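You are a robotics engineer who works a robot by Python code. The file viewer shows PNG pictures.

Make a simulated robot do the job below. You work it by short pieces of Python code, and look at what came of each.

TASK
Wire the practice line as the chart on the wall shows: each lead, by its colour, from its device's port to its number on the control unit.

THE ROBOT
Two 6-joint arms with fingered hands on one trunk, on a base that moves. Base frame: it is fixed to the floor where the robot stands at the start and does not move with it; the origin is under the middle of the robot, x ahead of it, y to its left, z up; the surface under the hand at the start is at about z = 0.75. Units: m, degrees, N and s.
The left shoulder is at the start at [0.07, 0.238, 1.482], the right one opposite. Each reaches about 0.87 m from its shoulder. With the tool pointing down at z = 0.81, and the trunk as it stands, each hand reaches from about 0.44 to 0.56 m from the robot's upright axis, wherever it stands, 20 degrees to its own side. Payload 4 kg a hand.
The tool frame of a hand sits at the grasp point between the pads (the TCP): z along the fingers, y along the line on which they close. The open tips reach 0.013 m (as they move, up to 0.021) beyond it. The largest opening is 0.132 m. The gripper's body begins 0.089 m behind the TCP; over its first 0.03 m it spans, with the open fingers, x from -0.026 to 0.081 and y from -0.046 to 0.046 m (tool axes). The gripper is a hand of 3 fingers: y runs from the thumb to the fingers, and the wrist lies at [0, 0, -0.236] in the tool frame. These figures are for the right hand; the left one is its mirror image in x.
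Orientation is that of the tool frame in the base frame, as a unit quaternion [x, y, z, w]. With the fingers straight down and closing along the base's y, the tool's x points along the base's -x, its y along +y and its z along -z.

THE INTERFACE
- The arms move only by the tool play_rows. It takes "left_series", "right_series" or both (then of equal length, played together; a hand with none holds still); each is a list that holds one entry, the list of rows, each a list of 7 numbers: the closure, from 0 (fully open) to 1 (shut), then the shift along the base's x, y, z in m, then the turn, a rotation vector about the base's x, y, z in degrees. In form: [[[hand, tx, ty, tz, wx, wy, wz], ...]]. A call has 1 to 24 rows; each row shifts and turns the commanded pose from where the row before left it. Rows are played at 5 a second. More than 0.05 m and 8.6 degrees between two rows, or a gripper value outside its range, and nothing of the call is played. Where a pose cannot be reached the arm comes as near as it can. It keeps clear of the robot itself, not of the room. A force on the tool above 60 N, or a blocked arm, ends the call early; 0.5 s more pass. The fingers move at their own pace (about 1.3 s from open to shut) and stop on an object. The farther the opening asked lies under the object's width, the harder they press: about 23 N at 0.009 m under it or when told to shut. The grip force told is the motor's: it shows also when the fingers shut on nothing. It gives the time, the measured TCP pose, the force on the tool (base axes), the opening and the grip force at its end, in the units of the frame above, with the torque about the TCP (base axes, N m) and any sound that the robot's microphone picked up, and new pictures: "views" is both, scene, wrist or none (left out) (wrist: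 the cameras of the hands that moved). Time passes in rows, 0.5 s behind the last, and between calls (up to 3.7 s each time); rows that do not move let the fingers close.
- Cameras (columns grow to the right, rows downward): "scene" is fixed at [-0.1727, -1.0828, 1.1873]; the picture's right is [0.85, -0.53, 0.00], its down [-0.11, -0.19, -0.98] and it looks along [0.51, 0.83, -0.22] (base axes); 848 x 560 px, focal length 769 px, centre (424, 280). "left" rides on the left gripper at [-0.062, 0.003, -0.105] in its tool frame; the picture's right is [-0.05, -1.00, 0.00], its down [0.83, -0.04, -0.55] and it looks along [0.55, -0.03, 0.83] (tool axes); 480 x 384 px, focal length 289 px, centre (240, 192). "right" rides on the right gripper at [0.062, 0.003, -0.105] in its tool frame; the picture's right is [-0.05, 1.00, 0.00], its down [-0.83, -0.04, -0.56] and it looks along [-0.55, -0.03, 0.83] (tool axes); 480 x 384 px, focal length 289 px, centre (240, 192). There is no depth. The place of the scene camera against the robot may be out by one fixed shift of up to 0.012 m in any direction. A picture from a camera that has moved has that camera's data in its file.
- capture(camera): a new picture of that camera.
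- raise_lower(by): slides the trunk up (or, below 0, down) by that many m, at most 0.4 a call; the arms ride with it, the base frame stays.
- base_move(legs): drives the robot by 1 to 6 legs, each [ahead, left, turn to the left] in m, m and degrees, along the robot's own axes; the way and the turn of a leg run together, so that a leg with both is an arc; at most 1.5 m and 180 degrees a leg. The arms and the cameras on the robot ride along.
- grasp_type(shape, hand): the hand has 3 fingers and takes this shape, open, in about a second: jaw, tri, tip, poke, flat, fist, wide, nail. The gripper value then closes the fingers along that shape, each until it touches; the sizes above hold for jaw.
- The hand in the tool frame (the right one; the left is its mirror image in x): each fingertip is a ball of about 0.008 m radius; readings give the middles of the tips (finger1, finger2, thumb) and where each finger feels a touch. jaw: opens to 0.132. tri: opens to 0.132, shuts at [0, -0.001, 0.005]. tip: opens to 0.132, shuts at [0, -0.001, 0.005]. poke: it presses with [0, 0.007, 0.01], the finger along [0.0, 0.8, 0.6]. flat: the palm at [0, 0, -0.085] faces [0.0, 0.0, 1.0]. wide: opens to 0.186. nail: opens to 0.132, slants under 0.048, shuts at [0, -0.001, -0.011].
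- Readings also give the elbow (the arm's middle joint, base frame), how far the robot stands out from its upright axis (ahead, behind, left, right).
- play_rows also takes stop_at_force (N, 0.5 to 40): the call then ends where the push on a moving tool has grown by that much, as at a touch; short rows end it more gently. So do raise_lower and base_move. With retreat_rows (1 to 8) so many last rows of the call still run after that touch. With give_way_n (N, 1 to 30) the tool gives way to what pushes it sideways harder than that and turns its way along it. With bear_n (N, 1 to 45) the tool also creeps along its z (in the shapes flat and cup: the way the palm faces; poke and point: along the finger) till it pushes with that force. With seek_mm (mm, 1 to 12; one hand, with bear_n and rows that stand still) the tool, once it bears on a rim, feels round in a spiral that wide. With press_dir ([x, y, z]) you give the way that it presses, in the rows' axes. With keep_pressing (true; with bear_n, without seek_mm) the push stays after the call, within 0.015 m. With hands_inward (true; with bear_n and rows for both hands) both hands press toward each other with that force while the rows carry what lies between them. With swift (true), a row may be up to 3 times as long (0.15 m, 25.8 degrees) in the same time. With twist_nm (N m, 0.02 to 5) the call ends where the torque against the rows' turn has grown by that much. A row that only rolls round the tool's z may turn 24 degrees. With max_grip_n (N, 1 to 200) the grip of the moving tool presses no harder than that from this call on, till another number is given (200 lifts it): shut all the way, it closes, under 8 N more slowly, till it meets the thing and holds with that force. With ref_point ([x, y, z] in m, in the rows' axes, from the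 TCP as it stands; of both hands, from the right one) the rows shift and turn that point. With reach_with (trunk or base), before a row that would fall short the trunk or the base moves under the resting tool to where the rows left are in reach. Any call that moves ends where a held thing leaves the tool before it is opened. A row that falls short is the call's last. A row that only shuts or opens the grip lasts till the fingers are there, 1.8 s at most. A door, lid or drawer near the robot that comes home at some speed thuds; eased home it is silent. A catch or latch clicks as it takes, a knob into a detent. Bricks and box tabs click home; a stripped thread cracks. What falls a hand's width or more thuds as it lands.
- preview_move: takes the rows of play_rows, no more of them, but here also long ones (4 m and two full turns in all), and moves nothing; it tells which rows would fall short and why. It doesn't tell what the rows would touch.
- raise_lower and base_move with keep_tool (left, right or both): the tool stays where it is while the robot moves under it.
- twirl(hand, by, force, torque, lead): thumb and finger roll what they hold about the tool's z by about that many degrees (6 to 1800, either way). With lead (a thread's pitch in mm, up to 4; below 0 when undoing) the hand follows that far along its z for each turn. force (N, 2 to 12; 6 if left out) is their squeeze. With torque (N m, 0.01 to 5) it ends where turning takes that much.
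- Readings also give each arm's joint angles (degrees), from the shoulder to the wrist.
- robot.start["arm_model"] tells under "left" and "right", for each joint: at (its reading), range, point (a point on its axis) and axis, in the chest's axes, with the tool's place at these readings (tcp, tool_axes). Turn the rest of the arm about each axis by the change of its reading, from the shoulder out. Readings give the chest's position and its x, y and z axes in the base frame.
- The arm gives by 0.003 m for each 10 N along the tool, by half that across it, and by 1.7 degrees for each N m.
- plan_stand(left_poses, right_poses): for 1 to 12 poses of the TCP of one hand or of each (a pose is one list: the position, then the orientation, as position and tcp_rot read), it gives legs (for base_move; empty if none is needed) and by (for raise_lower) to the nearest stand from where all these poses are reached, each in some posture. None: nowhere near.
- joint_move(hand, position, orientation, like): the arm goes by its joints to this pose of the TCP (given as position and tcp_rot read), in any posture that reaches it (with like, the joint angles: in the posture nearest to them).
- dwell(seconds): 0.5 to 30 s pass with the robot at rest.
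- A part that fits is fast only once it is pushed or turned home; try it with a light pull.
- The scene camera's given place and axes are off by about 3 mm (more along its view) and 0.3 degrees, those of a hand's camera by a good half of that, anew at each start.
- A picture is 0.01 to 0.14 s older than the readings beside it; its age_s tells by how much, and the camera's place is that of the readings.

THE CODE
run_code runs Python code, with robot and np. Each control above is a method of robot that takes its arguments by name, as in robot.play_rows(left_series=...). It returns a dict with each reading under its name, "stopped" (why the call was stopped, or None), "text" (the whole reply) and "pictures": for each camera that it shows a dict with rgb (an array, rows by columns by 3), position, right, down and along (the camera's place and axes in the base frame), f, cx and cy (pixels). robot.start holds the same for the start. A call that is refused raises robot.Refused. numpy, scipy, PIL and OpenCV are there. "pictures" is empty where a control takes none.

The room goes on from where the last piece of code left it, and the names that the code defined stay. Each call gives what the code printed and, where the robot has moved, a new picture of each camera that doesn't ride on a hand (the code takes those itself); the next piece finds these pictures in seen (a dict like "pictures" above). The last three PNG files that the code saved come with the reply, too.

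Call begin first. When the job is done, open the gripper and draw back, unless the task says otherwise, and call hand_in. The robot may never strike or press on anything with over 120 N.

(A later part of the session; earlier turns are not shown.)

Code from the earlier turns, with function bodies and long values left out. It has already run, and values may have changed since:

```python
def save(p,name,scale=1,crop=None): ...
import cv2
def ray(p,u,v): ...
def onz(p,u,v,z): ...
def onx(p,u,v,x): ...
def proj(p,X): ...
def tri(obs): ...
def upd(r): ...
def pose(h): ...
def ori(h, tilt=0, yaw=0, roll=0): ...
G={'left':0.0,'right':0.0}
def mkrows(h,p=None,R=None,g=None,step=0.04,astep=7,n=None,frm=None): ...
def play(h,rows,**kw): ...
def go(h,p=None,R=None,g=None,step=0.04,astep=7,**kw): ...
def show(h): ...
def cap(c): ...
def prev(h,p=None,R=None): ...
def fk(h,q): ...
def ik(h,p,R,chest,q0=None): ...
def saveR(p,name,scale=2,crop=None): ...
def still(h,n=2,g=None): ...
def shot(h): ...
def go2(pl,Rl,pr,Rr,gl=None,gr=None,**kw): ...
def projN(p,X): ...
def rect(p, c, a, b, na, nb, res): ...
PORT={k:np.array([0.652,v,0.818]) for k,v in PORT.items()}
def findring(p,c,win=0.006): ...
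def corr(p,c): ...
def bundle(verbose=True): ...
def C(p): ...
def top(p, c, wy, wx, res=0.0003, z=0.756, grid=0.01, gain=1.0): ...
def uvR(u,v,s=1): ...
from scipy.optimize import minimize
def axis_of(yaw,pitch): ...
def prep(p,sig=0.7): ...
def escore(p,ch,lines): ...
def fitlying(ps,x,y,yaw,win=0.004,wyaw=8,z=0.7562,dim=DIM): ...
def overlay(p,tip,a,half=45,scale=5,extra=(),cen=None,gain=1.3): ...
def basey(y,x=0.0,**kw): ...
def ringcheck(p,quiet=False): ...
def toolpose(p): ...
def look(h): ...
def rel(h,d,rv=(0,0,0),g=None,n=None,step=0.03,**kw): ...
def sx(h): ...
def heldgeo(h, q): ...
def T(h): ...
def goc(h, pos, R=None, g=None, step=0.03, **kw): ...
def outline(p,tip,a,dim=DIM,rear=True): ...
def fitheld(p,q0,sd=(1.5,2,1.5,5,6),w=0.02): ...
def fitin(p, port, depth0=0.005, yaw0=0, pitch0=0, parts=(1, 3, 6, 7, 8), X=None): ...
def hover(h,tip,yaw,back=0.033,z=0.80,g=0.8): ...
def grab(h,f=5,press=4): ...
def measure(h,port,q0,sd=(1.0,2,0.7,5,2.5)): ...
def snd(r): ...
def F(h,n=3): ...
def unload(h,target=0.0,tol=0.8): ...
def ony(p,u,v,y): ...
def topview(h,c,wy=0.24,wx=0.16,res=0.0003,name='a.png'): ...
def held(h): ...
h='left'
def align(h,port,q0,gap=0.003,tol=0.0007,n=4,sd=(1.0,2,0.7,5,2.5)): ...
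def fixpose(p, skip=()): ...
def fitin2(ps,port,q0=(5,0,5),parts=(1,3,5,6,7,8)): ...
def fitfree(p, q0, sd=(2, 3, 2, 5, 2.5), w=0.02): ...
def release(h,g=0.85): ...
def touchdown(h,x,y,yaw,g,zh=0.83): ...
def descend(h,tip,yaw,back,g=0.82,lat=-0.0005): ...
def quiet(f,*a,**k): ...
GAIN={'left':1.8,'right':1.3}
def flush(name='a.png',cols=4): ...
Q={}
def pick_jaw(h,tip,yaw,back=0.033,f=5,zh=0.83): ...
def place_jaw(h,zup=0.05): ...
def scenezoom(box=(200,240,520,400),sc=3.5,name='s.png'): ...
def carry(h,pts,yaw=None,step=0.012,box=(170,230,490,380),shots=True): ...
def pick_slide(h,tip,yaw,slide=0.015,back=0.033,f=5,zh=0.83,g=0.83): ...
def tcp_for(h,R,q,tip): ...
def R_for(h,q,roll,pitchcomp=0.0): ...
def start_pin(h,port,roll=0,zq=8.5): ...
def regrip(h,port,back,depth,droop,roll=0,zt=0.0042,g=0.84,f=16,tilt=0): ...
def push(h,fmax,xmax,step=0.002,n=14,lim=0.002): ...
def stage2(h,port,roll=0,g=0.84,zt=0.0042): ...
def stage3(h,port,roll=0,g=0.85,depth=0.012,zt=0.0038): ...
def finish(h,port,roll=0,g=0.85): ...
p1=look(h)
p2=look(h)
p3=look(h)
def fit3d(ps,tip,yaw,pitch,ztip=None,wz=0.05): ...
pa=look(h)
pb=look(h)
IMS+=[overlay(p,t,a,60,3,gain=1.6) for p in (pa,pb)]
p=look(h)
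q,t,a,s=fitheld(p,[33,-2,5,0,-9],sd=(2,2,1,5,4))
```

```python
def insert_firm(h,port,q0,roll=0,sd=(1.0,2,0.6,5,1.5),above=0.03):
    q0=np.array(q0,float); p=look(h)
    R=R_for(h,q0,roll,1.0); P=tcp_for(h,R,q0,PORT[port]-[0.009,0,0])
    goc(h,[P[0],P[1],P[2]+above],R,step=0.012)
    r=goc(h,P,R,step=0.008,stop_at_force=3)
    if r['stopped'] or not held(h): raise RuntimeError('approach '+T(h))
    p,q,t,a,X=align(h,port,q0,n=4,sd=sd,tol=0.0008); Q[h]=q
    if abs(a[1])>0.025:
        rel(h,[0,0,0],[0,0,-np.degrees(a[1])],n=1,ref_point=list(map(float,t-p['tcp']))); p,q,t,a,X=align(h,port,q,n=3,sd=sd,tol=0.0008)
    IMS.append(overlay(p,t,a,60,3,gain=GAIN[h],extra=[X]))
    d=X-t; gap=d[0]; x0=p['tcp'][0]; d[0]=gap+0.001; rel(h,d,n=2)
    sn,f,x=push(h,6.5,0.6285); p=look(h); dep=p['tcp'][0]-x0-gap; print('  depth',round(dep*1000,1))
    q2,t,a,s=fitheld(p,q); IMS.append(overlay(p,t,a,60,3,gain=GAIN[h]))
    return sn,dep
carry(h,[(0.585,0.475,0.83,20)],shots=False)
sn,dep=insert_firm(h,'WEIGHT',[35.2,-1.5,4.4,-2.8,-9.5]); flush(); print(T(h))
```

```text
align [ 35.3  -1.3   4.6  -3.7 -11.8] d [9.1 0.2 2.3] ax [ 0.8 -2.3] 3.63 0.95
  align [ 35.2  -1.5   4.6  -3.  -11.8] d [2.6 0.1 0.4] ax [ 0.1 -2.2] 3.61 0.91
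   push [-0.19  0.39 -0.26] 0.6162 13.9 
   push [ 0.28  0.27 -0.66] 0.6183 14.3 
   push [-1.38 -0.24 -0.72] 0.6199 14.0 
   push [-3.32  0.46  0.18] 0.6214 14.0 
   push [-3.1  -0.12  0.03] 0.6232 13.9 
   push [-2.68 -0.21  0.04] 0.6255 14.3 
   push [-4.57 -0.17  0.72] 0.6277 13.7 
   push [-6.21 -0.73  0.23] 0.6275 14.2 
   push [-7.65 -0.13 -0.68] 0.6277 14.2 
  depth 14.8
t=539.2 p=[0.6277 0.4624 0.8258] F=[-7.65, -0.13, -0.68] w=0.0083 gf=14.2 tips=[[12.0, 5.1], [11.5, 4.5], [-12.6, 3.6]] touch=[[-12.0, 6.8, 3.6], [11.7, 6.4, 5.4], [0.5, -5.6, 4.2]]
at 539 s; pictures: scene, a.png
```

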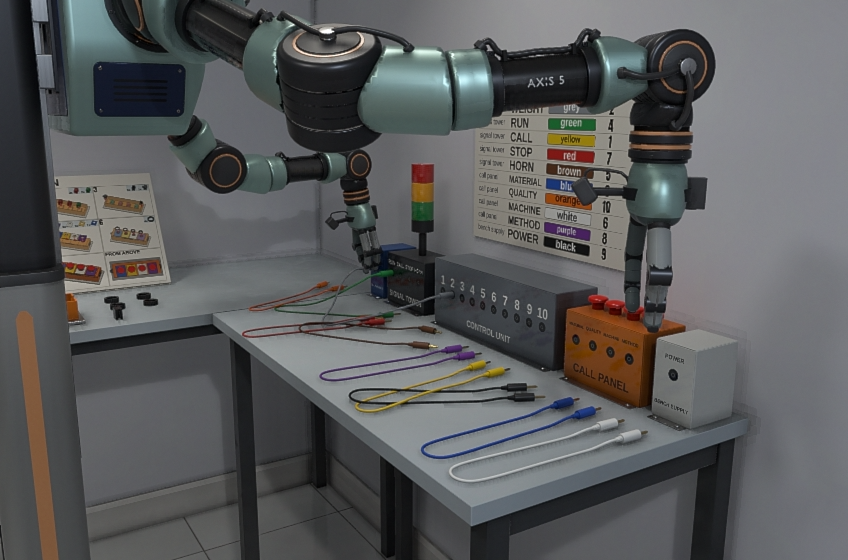

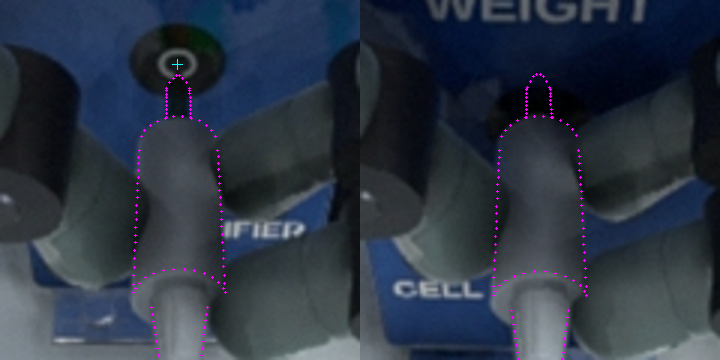

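```python
try:
    unload(h,0,1.0)
    sn=stage3(h,'WEIGHT',depth=0.0125)
    if sn: finish(h,'WEIGHT')
finally: flush()
scenezoom()
```

```text
regrip [39.8 -0.4  1.6 -0.7  0.3] 3.95 tcp [0.6239 0.4629 0.8225] e [-0.5  1.6 -0.9]
  regrip [40.  -2.5  1.4 -0.7  0.4] 3.93 tcp [0.6226 0.4599 0.8218] e [-0.3 -0.5 -1.6]
  regrip [39.7 -2.1  2.3 -0.5 -0.6] 3.98 tcp [0.623  0.4603 0.8249] e [-0.6 -0.1  1.5]
   t=547.6 p=[0.6215 0.463  0.8255] F=[-0.38, 0.35, 0.13] w=0.0041 gf=16.0 tips=[[10.2, 5.6], [11.9, 5.5], [-12.7, 3.8]] touch=[[-8.8, 5.1, 5.3], [10.4, 5.1, 5.3], [0.6, -5.3, 5.0]]
   push [-3.61  0.18  0.33] 0.6217 20.1 
   push [-7.91  0.13  0.45] 0.622 20.5 
   push [-10.81  -0.47   0.43] 0.6243 19.9 
   push [-12.98  -0.05   0.61] 0.6239 20.7 
   push [-11.01   0.61   0.59] 0.628 20.2 ['heard: snap']
  SNAP, seated [-15.61  -0.16   1.18] [0.6285 0.4608 0.825 ]
  final depth/yaw/pitch [18.2 -0.3  0.9] 4.21
at 562 s; pictures: scene, a.png, s.png
```

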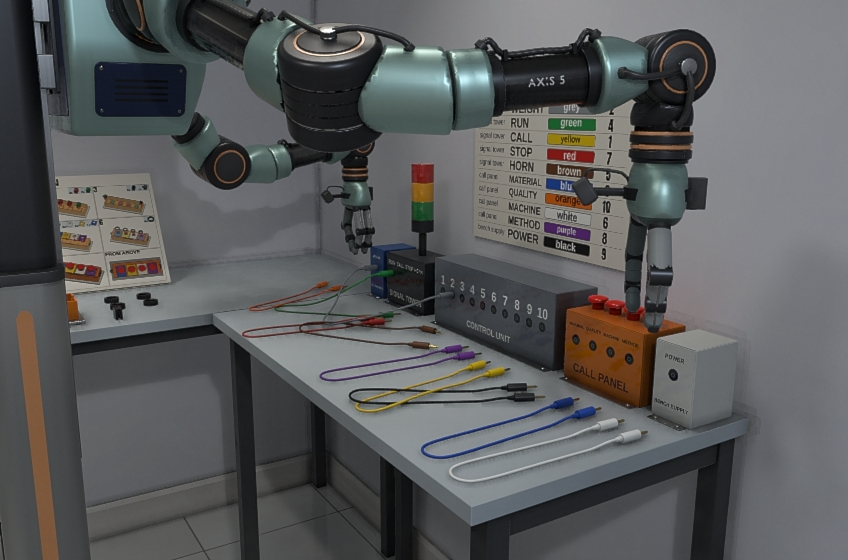

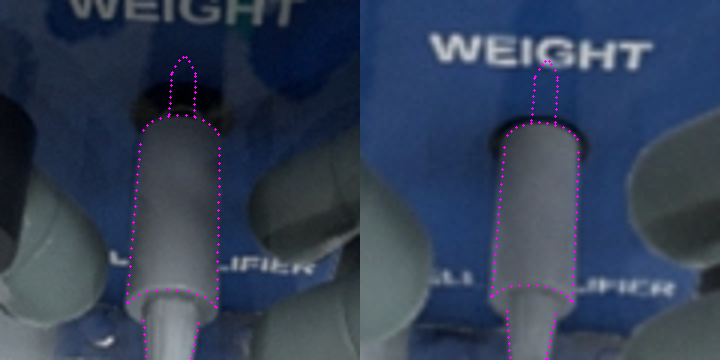

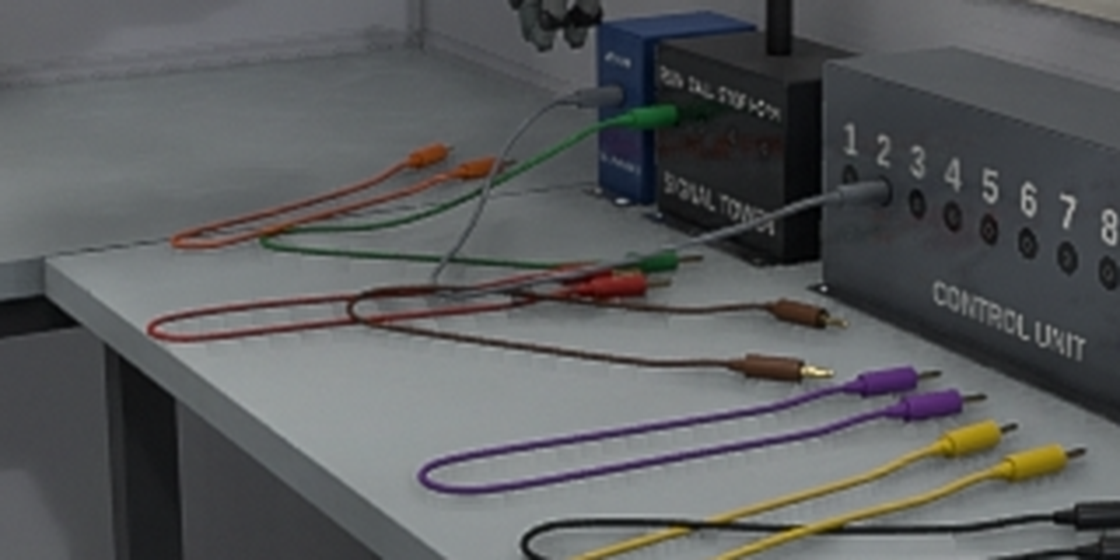

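```python
goc('left',[0.54,0.44,0.875],ori('left'),g=0.0)
goc('right',[0.48,-0.42,0.93],ori('right',0,-60),g=0.0); goc('right',[0.43,-0.25,0.86],ori('right',0,-90))
goc('right',[0.39,-0.135,0.83],ori('right',0,-90)); still('right',1); show('right')
p=look('right'); save(top(p,[0.40,-0.17],0.24,0.26,0.00025,z=0.752,grid=0.02,gain=1.1),'b.png')
goc('left',[0.47,0.33,0.865],ori('left',0,0)); goc('left',[0.45,0.30,0.865],ori('left',0,-70)); still('left',1); show('left')
p=look('left'); save(top(p,[0.48,0.23],0.34,0.36,0.00035,z=0.753,grid=0.02,gain=1.4),'a.png')
```

```text
right p [ 0.3915 -0.1358  0.8293] F [-0.1, 0.4, -0.1] T [-0.03, 0.02, 0.02] w 0.1313 gf 0.0 J [-3.6, 5.4, 0.0, 112.8, 5.7, -108.9, 2.3]
left p [0.4588 0.3138 0.8663] F [0.5, 0.1, -0.2] T [-0.04, 0.01, 0.0] w 0.1317 gf 0.0 J [9.8, -9.8, 0.0, 103.7, -10.5, -113.3, -135.3]
at 573 s; pictures: scene, b.png, a.png
```

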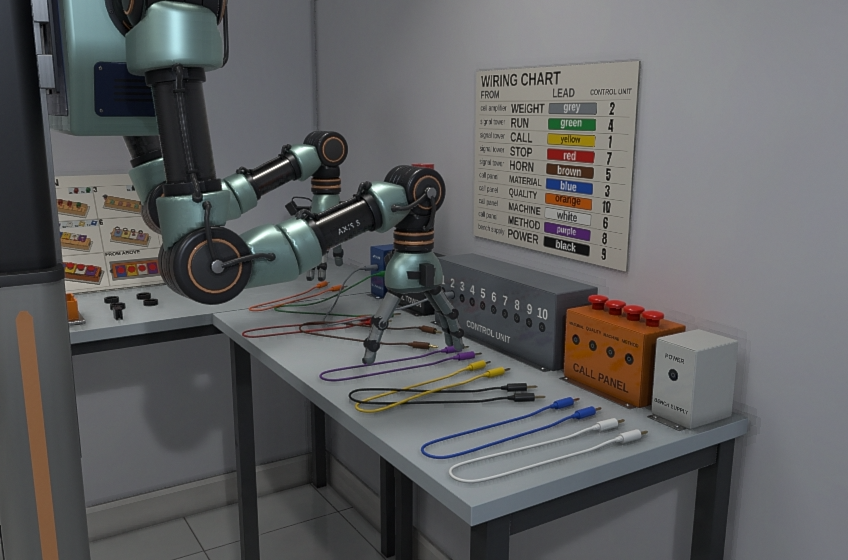

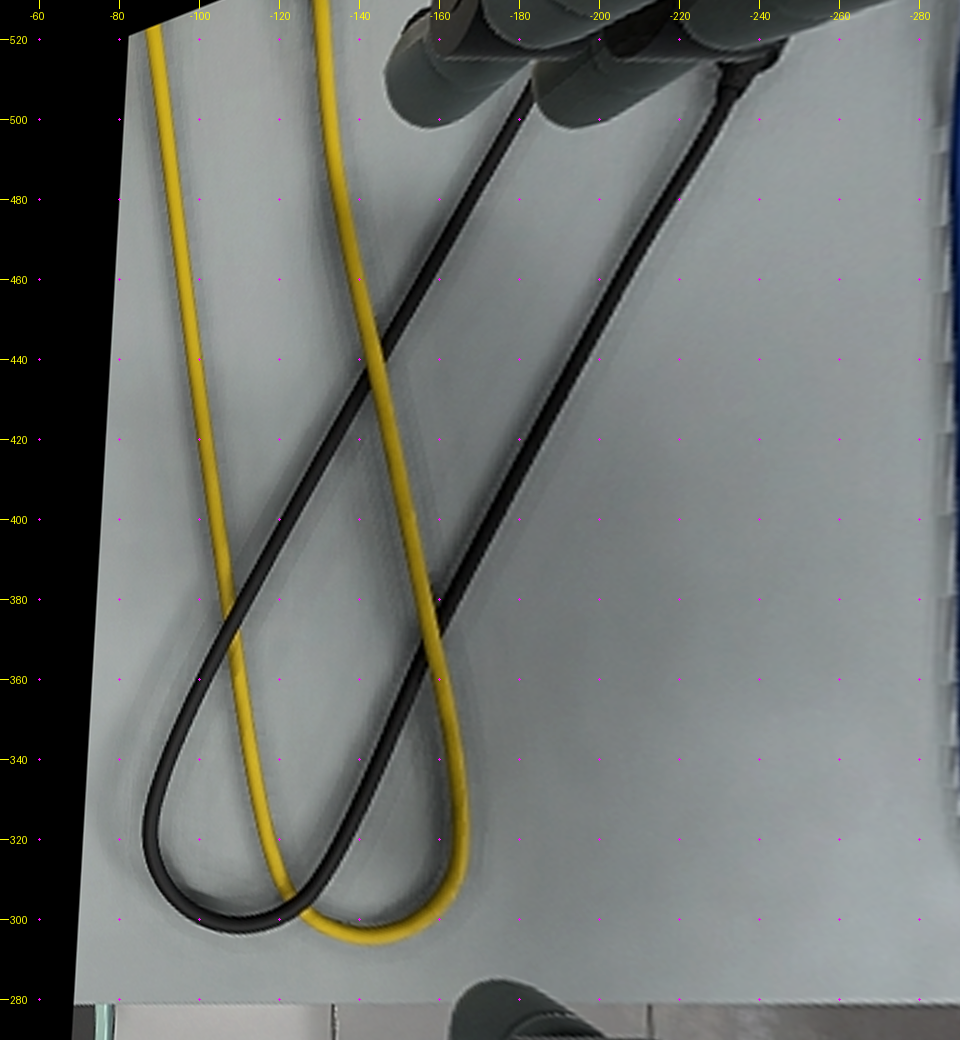

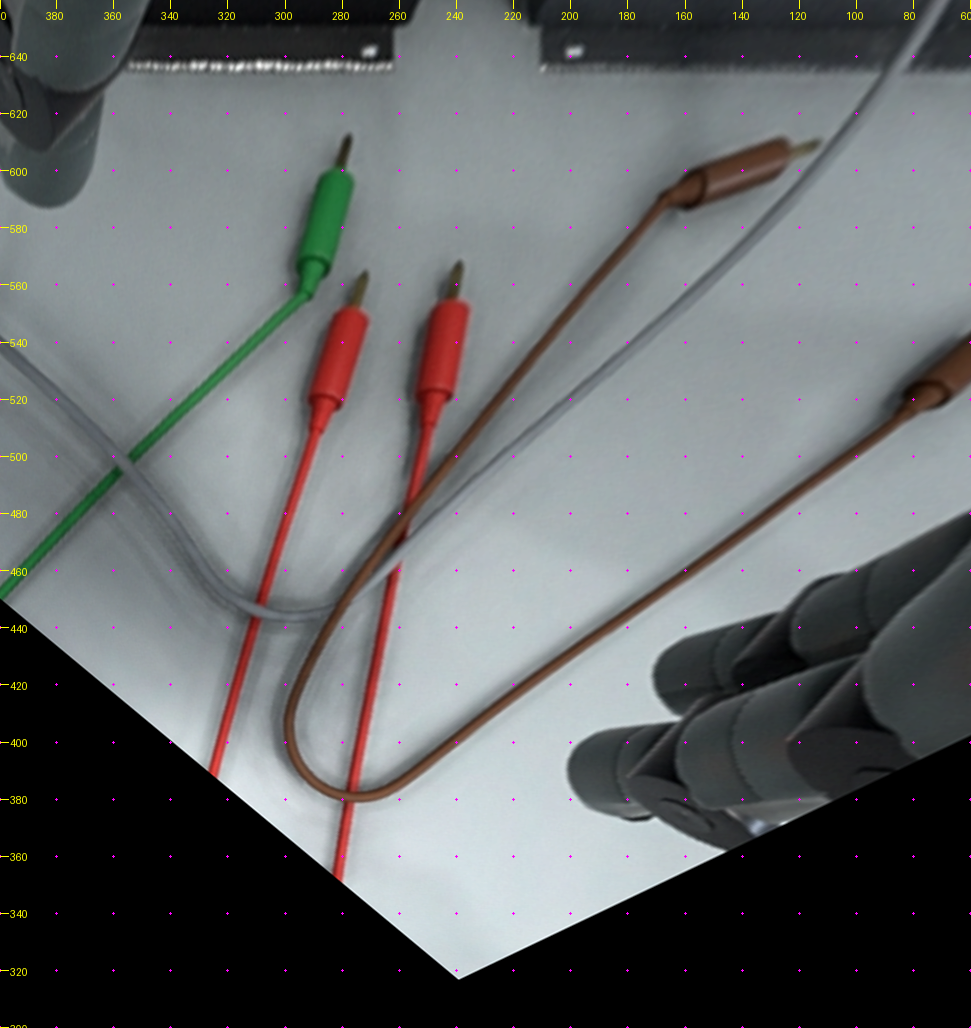

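```python
goc('right',[0.45,-0.22,0.88],ori('right',0,-60),g=0.6); goc('right',[0.48,-0.42,0.93],ori('right',0,-40)); goc('right',[0.42,-0.56,0.98],ori('right',0,-40))
goc('left',[0.50,0.35,0.875],ori('left',0,0),g=0.1)
basey(-0.08); h='left'
goc(h,[0.50,0.16,0.86],ori(h,-12,0)); still(h,1)
p=look(h); save(top(p,[0.54,0.16],0.3,0.22,0.0003,z=0.754,grid=0.02,gain=1.5),'a.png'); scenezoom((260,270,480,370),5)
```

```text
base [0.004, -0.0754, 0.2] None
at 585 s; pictures: scene, a.png, s.png
```

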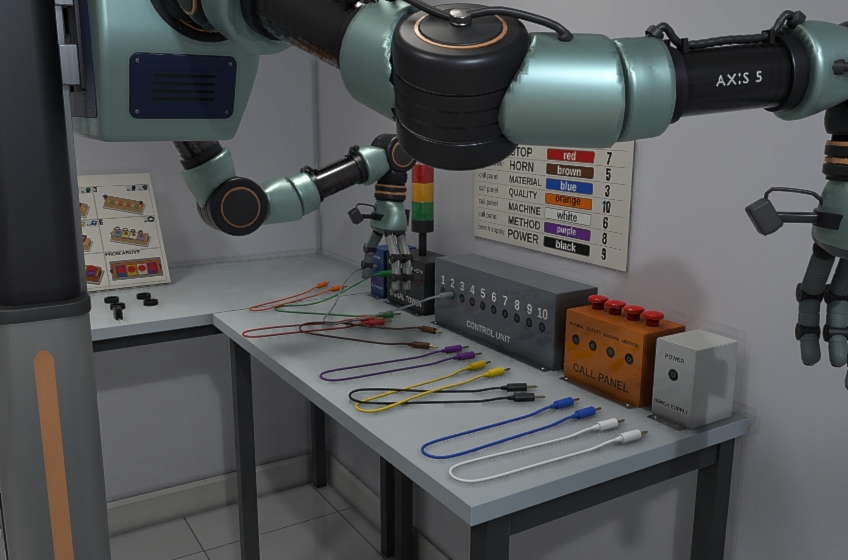

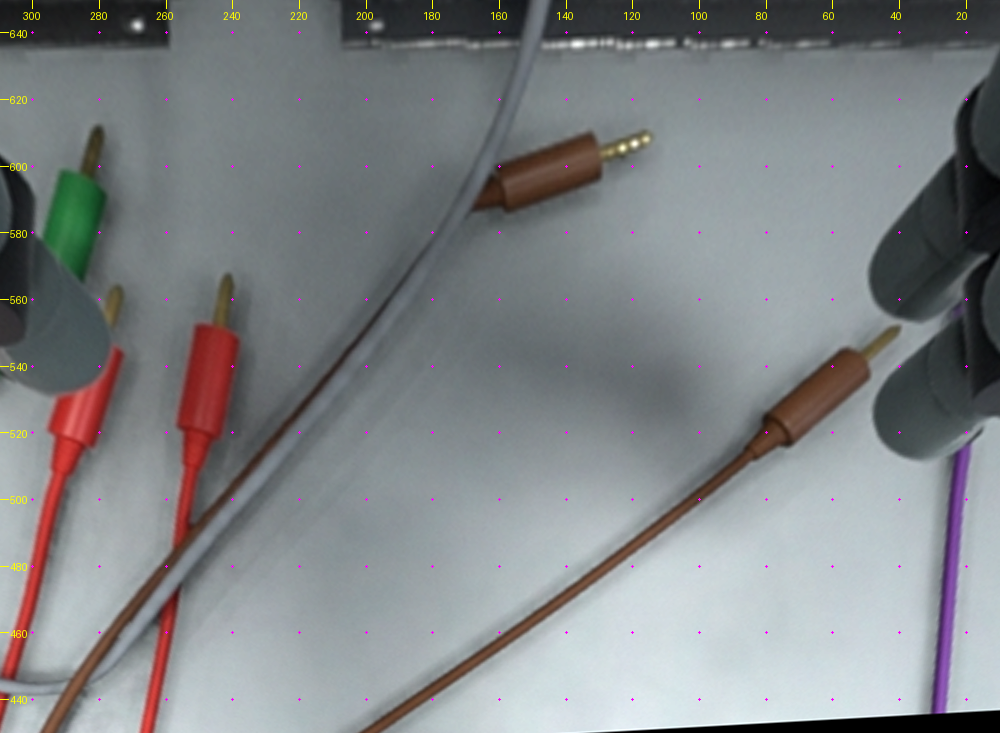

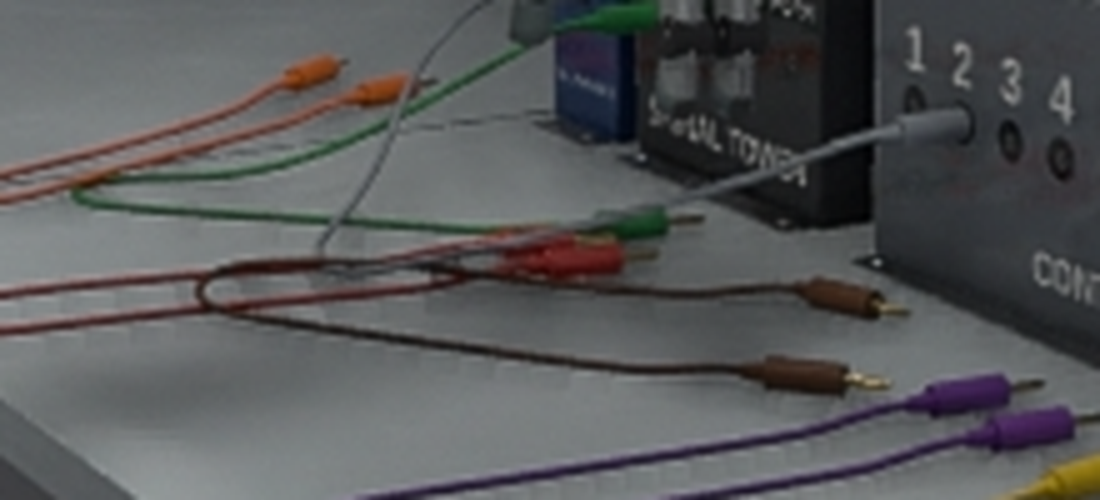

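```python
play(h,[[0.97,0,0,0,0,0,0]]*2)
goc(h,[0.583,0.215,0.84],ori(h,0,0)); still(h,1)
goc(h,[0.583,0.212,0.772],step=0.008,stop_at_force=3); quiet(rel,h,[0,0,-0.012],n=12,stop_at_force=2.0); print(T(h)); rel(h,[0,0,0.001],n=1)
fr=[cap('scene')['rgb'][270:370,300:480]]
rel(h,[-0.035,-0.03,0],step=0.006,stop_at_force=4); fr.append(cap('scene')['rgb'][270:370,300:480])
rel(h,[-0.04,-0.035,0],step=0.006,stop_at_force=4); fr.append(cap('scene')['rgb'][270:370,300:480]); print(T(h))
rel(h,[0.004,0.008,0.003],n=1); rel(h,[0,0.01,0.07],step=0.012); fr.append(cap('scene')['rgb'][270:370,300:480])
save(np.vstack([np.hstack(fr[:2]),np.hstack(fr[2:])]),'s.png',3.8)
goc(h,[0.49,0.14,0.86],ori(h,-12,0),g=0.1); still(h,1)
p=look(h); save(top(p,[0.54,0.15],0.3,0.22,0.0003,z=0.754,grid=0.02,gain=1.5),'a.png')
```

```text
t=597.5 p=[0.5821 0.2124 0.7645] F=[-0.2, -0.3, 0.6] w=0.0044 gf=0.1 tips=[[10.7, 4.7], [10.3, 4.7], [-11.1, 4.3]] touch=None
STOPPED stopped in row 7 (left hand): the force on the tool changed by as much as was asked; the commanded pose now lies on the row's line, as far along as the tool got
t=602.8 p=[0.5243 0.1621 0.7674] F=[-0.1, 1.2, 0.2] w=0.005 gf=0.0 tips=[[9.8, 5.1], [11.3, 4.7], [-11.1, 4.3]] touch=None
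at 607 s; pictures: scene, s.png, a.png
```

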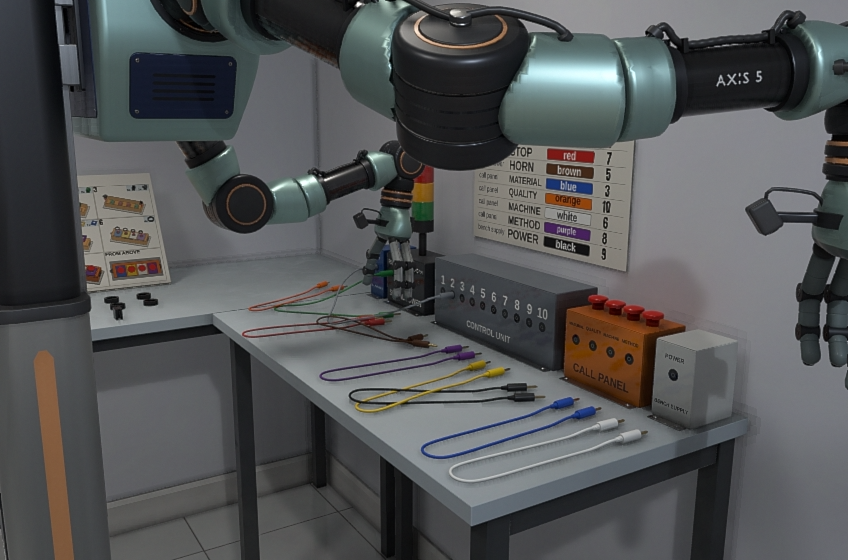

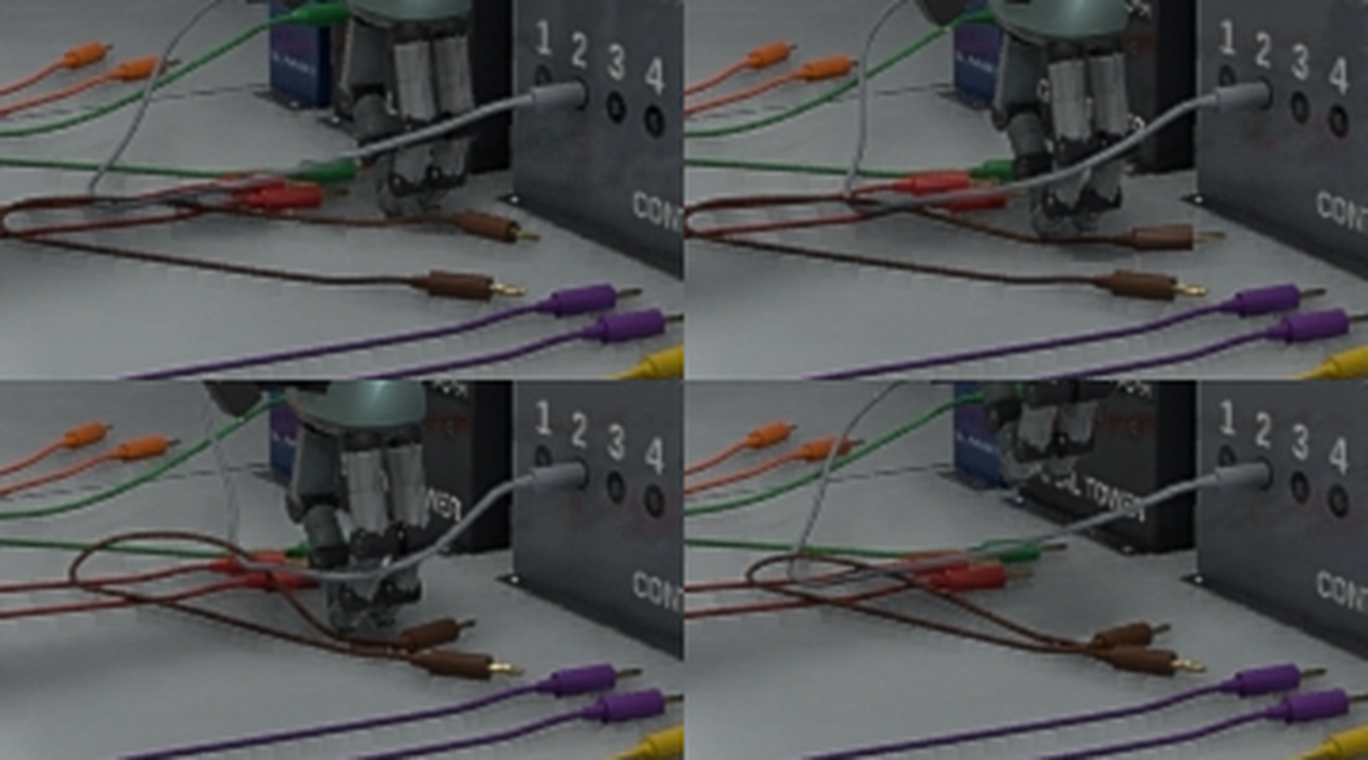

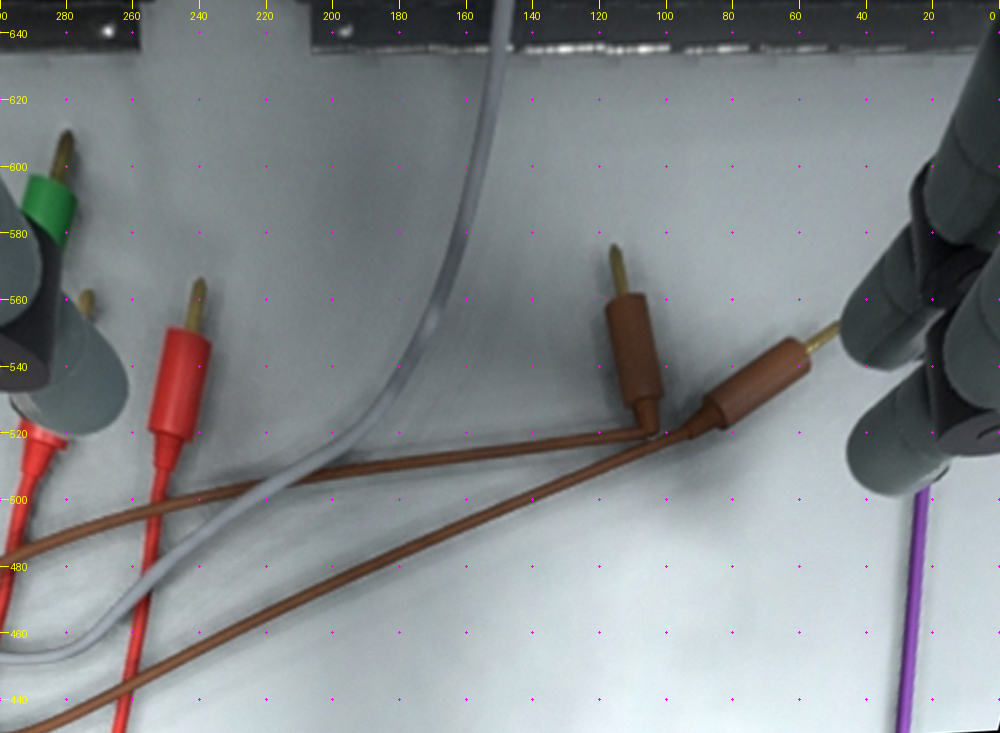

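```python
def cmask(im,col):
    hsv=cv2.cvtColor(im,cv2.COLOR_RGB2HSV).astype(float); H,S,V=hsv[...,0]*2,hsv[...,1]/255,hsv[...,2]/255
    hue=dict(purple=280,yellow=52,blue=222,red=358,green=135,orange=24,brown=17)
    if col in hue: return (np.abs((H-hue[col]+180)%360-180)<(22 if col in('purple','blue','green') else 12))&(S>0.33)&(V>0.08)
    if col=='black': return (V<0.55*np.median(V))&(V>0.005)
    if col=='white': return V>1.22*np.median(V)
def cable_line(p,col,c,yaw,L=0.05,W=0.012,z=0.7518,skip=None):
    res=0.0002; a=axis_of(yaw,0); b=np.array([-a[1],a[0],0]); na,nb=int(2*W/res),int(2*L/res)
    im=rect(C(p),[c[0],c[1],z],b,a,na,nb,res); m=cmask(im,col); S=[];U=[]
    for j in range(0,nb,3):
        i=np.nonzero(m[j])[0]; s=(j-(nb-1)/2)*res
        if 11<=len(i)<=27 and i[-1]-i[0]<30 and not(skip and skip[0]<s<skip[1]): S.append(s);U.append((i.mean()-(na-1)/2)*res)
    S,U=np.array(S),np.array(U)
    if len(S)<12: return None
    w=np.exp(-(S/0.04)**2/2)
    for it in range(3):
        k=np.polyfit(S,U,1,w=w); rs=U-np.polyval(k,S); w=w*(np.abs(rs)<max(0.0006,2.5*np.median(np.abs(rs))))
    return np.array([c[0],c[1],z])+b*k[1],yaw+np.degrees(np.arctan(k[0])),len(S),(S.min(),S.max())
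goc(h,[0.50,0.14,0.86],ori(h,0,0),g=0.78); basey(-0.20)
goc(h,[0.46,0.03,0.84],ori(h,0,0),g=0.4); still(h,1); p=look(h)
CL=cable_line(p,'purple',[0.47,0.025],-3); print(CL)
goc(h,[0.52,0.07,0.85],ori(h,0,-30),g=0.78)
pick_jaw(h,[0.553,0.046,0.756],-57); flush()
```

```text
base [0.0028, -0.2012, 0.1] None
(array([0.47  , 0.025 , 0.7518]), np.float64(-4.6263622545377725), 167, (np.float64(-0.0499), np.float64(0.0497)))
hover fit [0.5528 0.0459 0.7562] -55.2 4.62
fit [0.5533 0.0452 0.7562] -55.3 4.15 corr [0.2 2.8]
held True [31.7 -1.8  8.7 -0.2 -0. ] 4.41 t=622.4 p=[0.531  0.0716 0.773 ] F=[0.23, -0.1, -0.41] w=0.0085 gf=4.6 tips=[[12.1, 6.0], [11.9, 6.1], [-12.8, 3.5]] touch=[[-11.8, 6.4, 6.7], [10.4, 5.5, 7.0], [-0.2, -5.7, 5.8]]
at 622 s; pictures: scene, a.png
```

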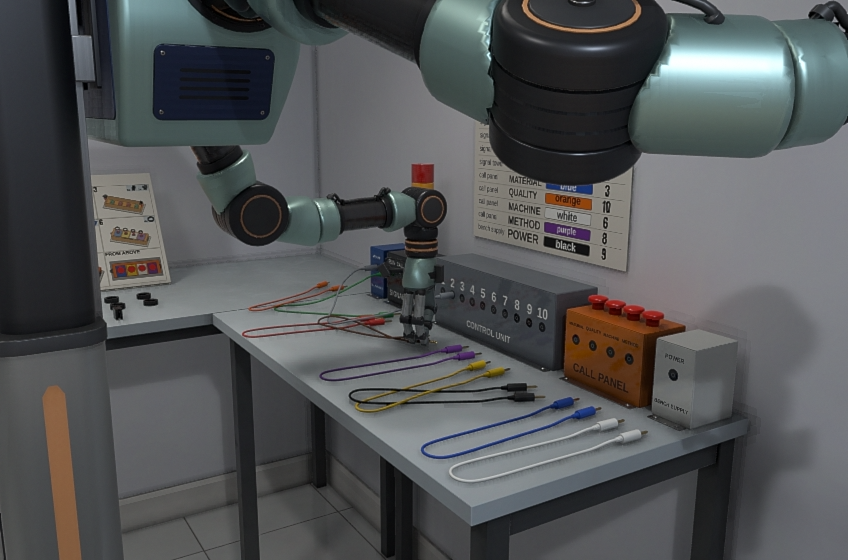

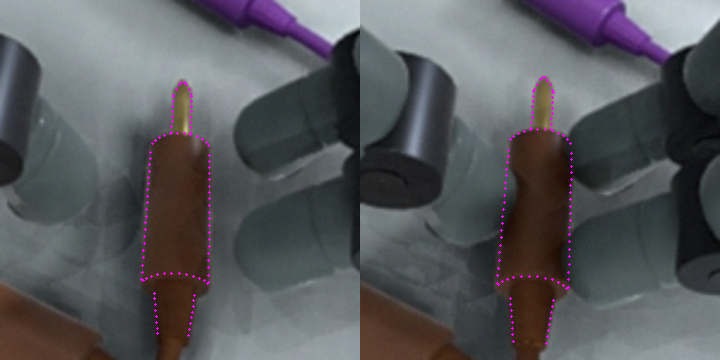

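```python
def seat(h,col,c,yaw,fmax=10):
    q=Q[h]
    for i in range(3):
        still(h,1); p=look(h); q,t,a,s=fitheld(p,Q[h],sd=(1.5,2,0.5,5,2.5)); cen=t-a*0.033
        cl=cable_line(p,col,c,yaw,L=0.07,skip=(-0.03,0.03))
        if cl is None: raise RuntimeError('cord not seen')
        c2,y2=cl[0],cl[1]; b=axis_of(y2+90,0); off=(c2-cen)@b; dy=y2-np.degrees(np.arctan2(a[1],a[0]))
        print('  anvil off',round(off*1000,1),'dyaw',round(dy,1),cl[2:],'z',p['tcp'][2])
        if abs(off)<0.0008 and abs(dy)<2 and p['tcp'][2]<0.7745: break
        rel(h,b*off+[0,0,0.7725-p['tcp'][2]],[0,0,dy],n=2)
    IMS.append(overlay(p,t,a,75,2.4,gain=GAIN[h],extra=[c2+axis_of(y2,0)*s_ for s_ in (-0.04,0.045,0.06)]))
    for i in range(12):
        r=play(h,[[G[h],0,0,-0.0013,0,0,0]]+[[G[h],0,0,0,0,0,0]]*2); print('   ',T(h))
        if r[h+'_mean force'][2]>fmax or not held(h): break
    p=look(h); q,t,a,s=fitheld(p,[q[0],q[1],6,q[3],0],sd=(1.5,2,2,5,3)); IMS.append(overlay(p,t,a,75,2.4,gain=GAIN[h])); print('  ',np.round(q,1))
carry(h,[(0.525,0.065,0.785,-50),(0.47,0.023,0.785,-4.6),(0.47,0.023,0.776,-4.6)],shots=False)
try: seat(h,'purple',CL[0],CL[1])
finally: flush()
```

```text
STOPPED stopped in row 7 (left hand): the held thing left the tool; the commanded pose is now the measured one
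carry ended (0.47, 0.023, 0.785, -4.6) t=625.7 p=[0.4702 0.0206 0.7845] F=[0.6, 0.9, 0.0] w=0.0 gf=3.6 tips=[[8.1, 5.0], [6.2, 5.2], [-7.0, 4.6]] touch=None
  anvil off 1.7 dyaw -1.9 (106, (np.float64(-0.0621), np.float64(0.0699))) z 0.783077224870427
  anvil off -0.7 dyaw 1.6 (104, (np.float64(-0.0609), np.float64(0.0699))) z 0.7765311520467157
  anvil off -0.5 dyaw 1.5 (100, (np.float64(-0.0597), np.float64(0.0699))) z 0.7749415435185063
    t=631.0 p=[0.4728 0.0233 0.7744] F=[-0.93, 3.67, 18.65] w=0.0 gf=5.5 tips=[[5.0, 4.6], [2.0, 2.9], [-3.9, 2.0]] touch=[None, None, [0.0035, -0.0041, 0.01]]
   [35.6  0.7  3.7  0.6  2. ]
at 631 s; pictures: scene, a.png
```

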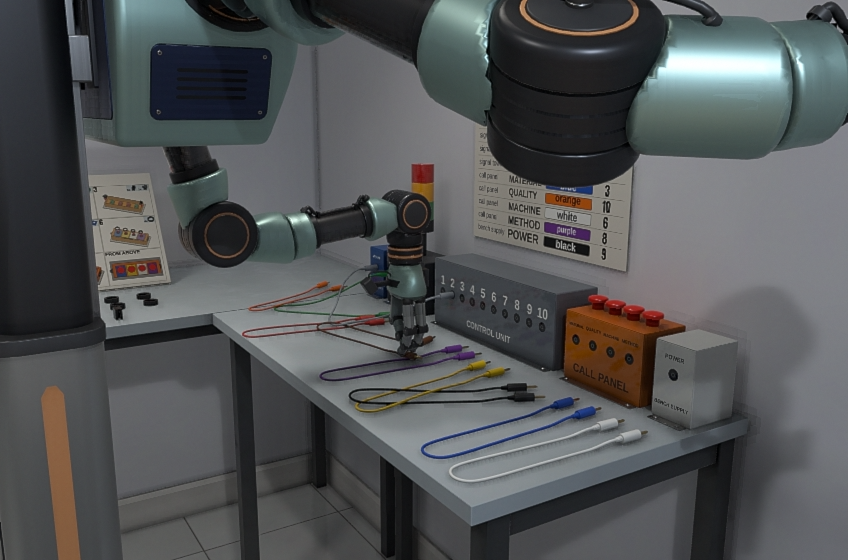

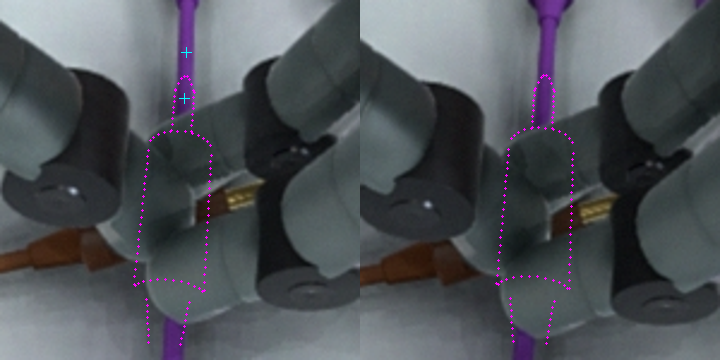

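```python
_carry=carry
def carry(h,pts,**k):
    k.setdefault('shots',False)
    if not _carry(h,pts,**k): raise RuntimeError('plug lost')
    return True
rel(h,[0,0,0.03],n=4); goc(h,[0.46,0.04,0.84],ori(h,-10,0),g=0.2); still(h,1)
pa=look(h); save(top(pa,[0.51,0.06],0.24,0.16,0.00025,z=0.756,grid=0.02,gain=1.4),'a.png'); scenezoom((260,290,500,390),4.5)
```

```text
at 634 s; pictures: scene, a.png, s.png
```

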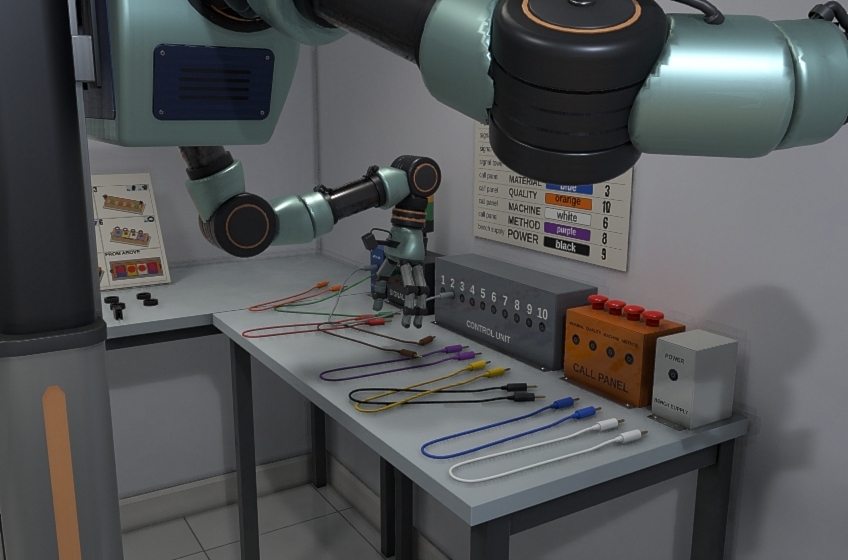

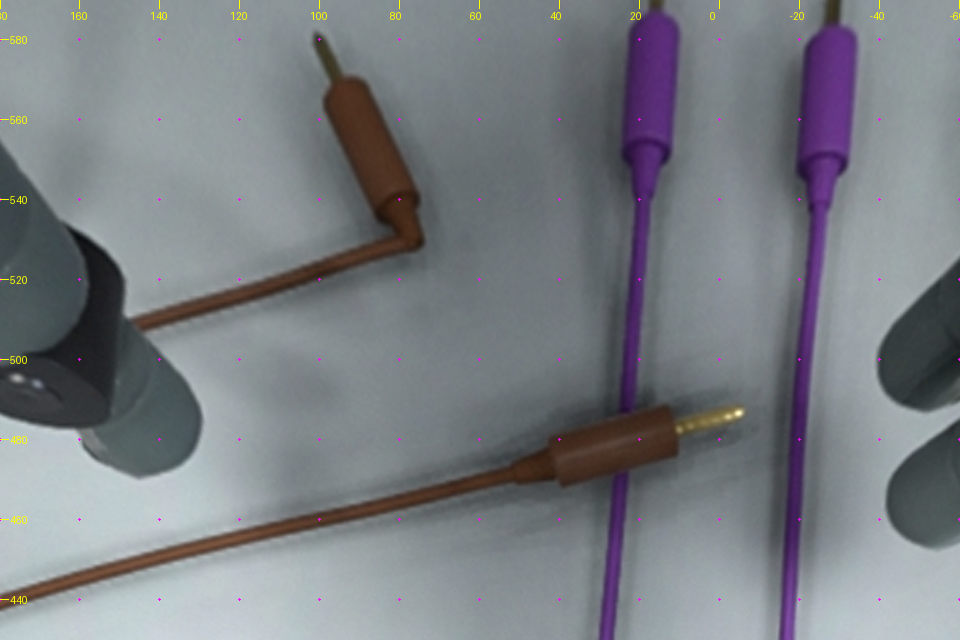

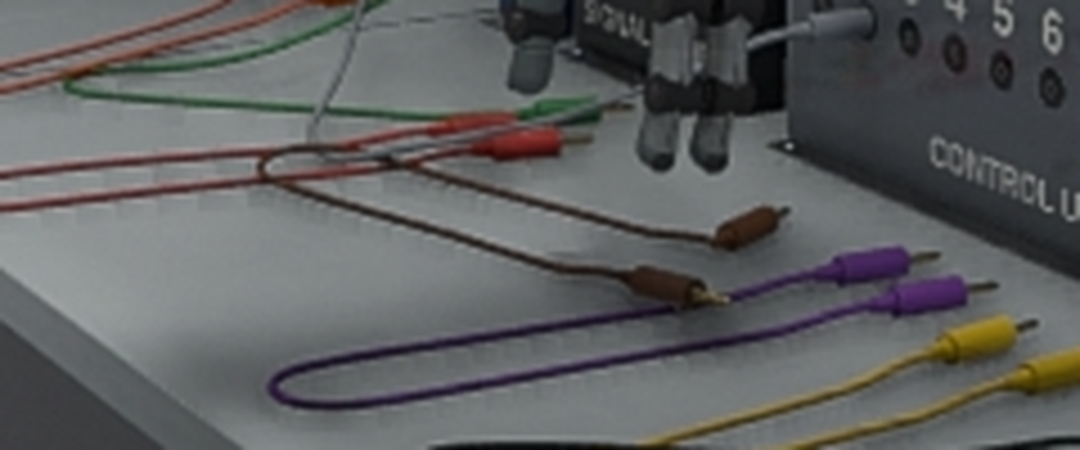

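```python
goc(h,[0.478,0.028,0.81],ori(h,0,-74),g=0.78); still(h,1); show(h); pb=look(h)
q,t,a,s=fit3d([pa,pb],[0.486,-0.006,0.759],-76,0,wz=0.002); print(q,t,s)
IMS+=[overlay(p,t,a,60,3,gain=1.6) for p in (pa,pb)]; flush()
```

```text
left p [0.4797 0.0279 0.8127] F [0.3, -0.6, 0.6] T [-0.01, -0.01, -0.02] w 0.0282 gf 0.1 J [12.1, -1.4, 0.0, 91.5, -1.2, -103.8, -163.9]
[479.8646  26.1802 752.3125 -75.5258   2.1727] [ 0.4881 -0.0057  0.7536] 4.188250777401426
at 637 s; pictures: scene, a.png
```

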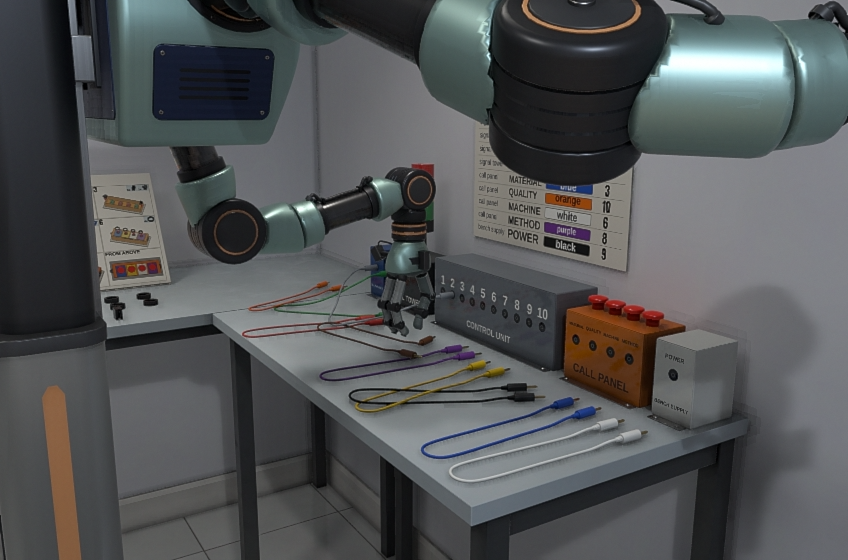

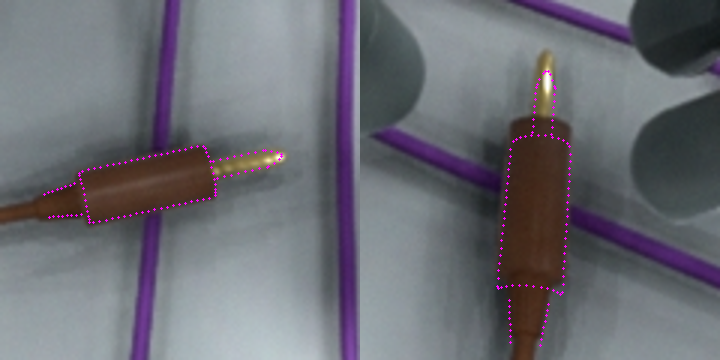

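```python
def fit3d(ps,cen,yaw,zs=(756,758,760),pitches=(-12,-6,0,6,12),win=3):
    pcs=[C(p) for p in ps]; chs=[prep(p) for p in pcs]; ch2=[prep(p,1.3) for p in pcs]
    def geo(q):
        a=axis_of(q[3],q[4]); return q[:3]/1000+a*0.033,a
    def f(q,cs):
        t,a=geo(q); zr=750+6.2+15*abs(np.sin(np.radians(q[4])))
        return -np.mean([escore(pc,c,outline(pc,t,a)) for pc,c in zip(pcs,cs)])+0.05*min(0,q[2]-zr+0.7)**2
    cand=[]
    for z in zs:
      for pt in pitches:
        for dw in (-4,0,4):
            for dx in np.arange(-win,win+.1,1.5):
                for dy in np.arange(-win,win+.1,1.5):
                    q=np.array([cen[0]*1000+dx,cen[1]*1000+dy,z,yaw+dw,pt]); cand.append((f(q,ch2),q))
    cand.sort(key=lambda t:t[0]); best=None
    for _,q in cand[:5]:
        s=minimize(f,q,args=(chs,),method='Nelder-Mead',options=dict(initial_simplex=np.vstack([q,q+np.diag([1,1,1,2,2])]),xatol=0.03,fatol=1e-3,maxfev=1000))
        if best is None or s.fun<best.fun: best=s
    return (best.x,*geo(best.x),-best.fun)
q,t,a,s=fit3d([pa,pb],[0.478,0.026],-76); print(q,t,s)
IMS+=[overlay(p,t,a,60,3,gain=1.6) for p in (pa,pb)]; flush()
print(cable_line(pb,'purple',[0.478,0.024],-4.6,L=0.03))
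```

```text
[479.4223  26.6274 754.6055 -75.1673   0.0009] [ 0.4879 -0.0053  0.7546] 4.049095034251889
(array([0.4779, 0.0226, 0.7518]), np.float64(-4.920472321511994), 75, (np.float64(-0.029900000000000003), np.float64(0.029500000000000002)))
at 637 s; pictures: a.png
```

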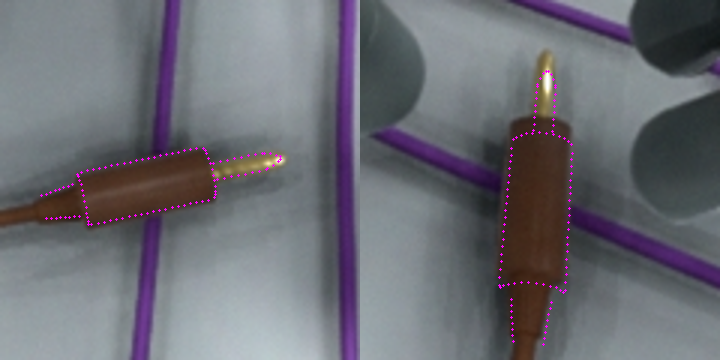

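```python
tip,yaw,s=fitlying([pb],0.4885,-0.008,-75,z=0.759); print(tip,yaw,s)
c=tip-axis_of(yaw,0)*0.033
goc(h,[c[0],c[1],0.773],ori(h,0,yaw),g=0.82,step=0.008,stop_at_force=3); still(h,1)
p=look(h); q,t,a,s=fitfree(p,[33,-2,13.5,0,0],sd=(3,3,1.5,5,6)); print(p['tcp'],q,t,s)
cl=cable_line(p,'purple',[0.478,0.023],-4.8,L=0.04); print(cl)
def totool(p,X): v=p['R'].inv().apply(np.array(X)-p['tcp']); v[0]*=sx(p['hand']); return v
if cl:
    for s_ in (-0.02,-0.0125,0,0.0125,0.02): print(np.round(totool(p,cl[0]+axis_of(cl[1],0)*s_)*1000,1))
IMS.append(overlay(p,t,a,75,2.4,gain=1.8)); flush()
```

```text
[ 0.4889 -0.0064  0.759 ] -74.84219015929327 4.389713764190674
[0.4796 0.0258 0.7723] [32.0403 -0.0335 12.8008 -0.3179  3.7091] [ 0.488  -0.0051  0.7618] 4.080833392826284
(array([0.478 , 0.0234, 0.7518]), np.float64(-5.5009300499187175), 36, (np.float64(-0.039900000000000005), np.float64(0.0183)))
[-5.1 20.7 20.6]
[-2.5 13.7 20.6]
[ 1.9  2.  20.6]
[ 6.3 -9.7 20.5]
[  8.9 -16.7  20.5]
at 639 s; pictures: scene, a.png
```

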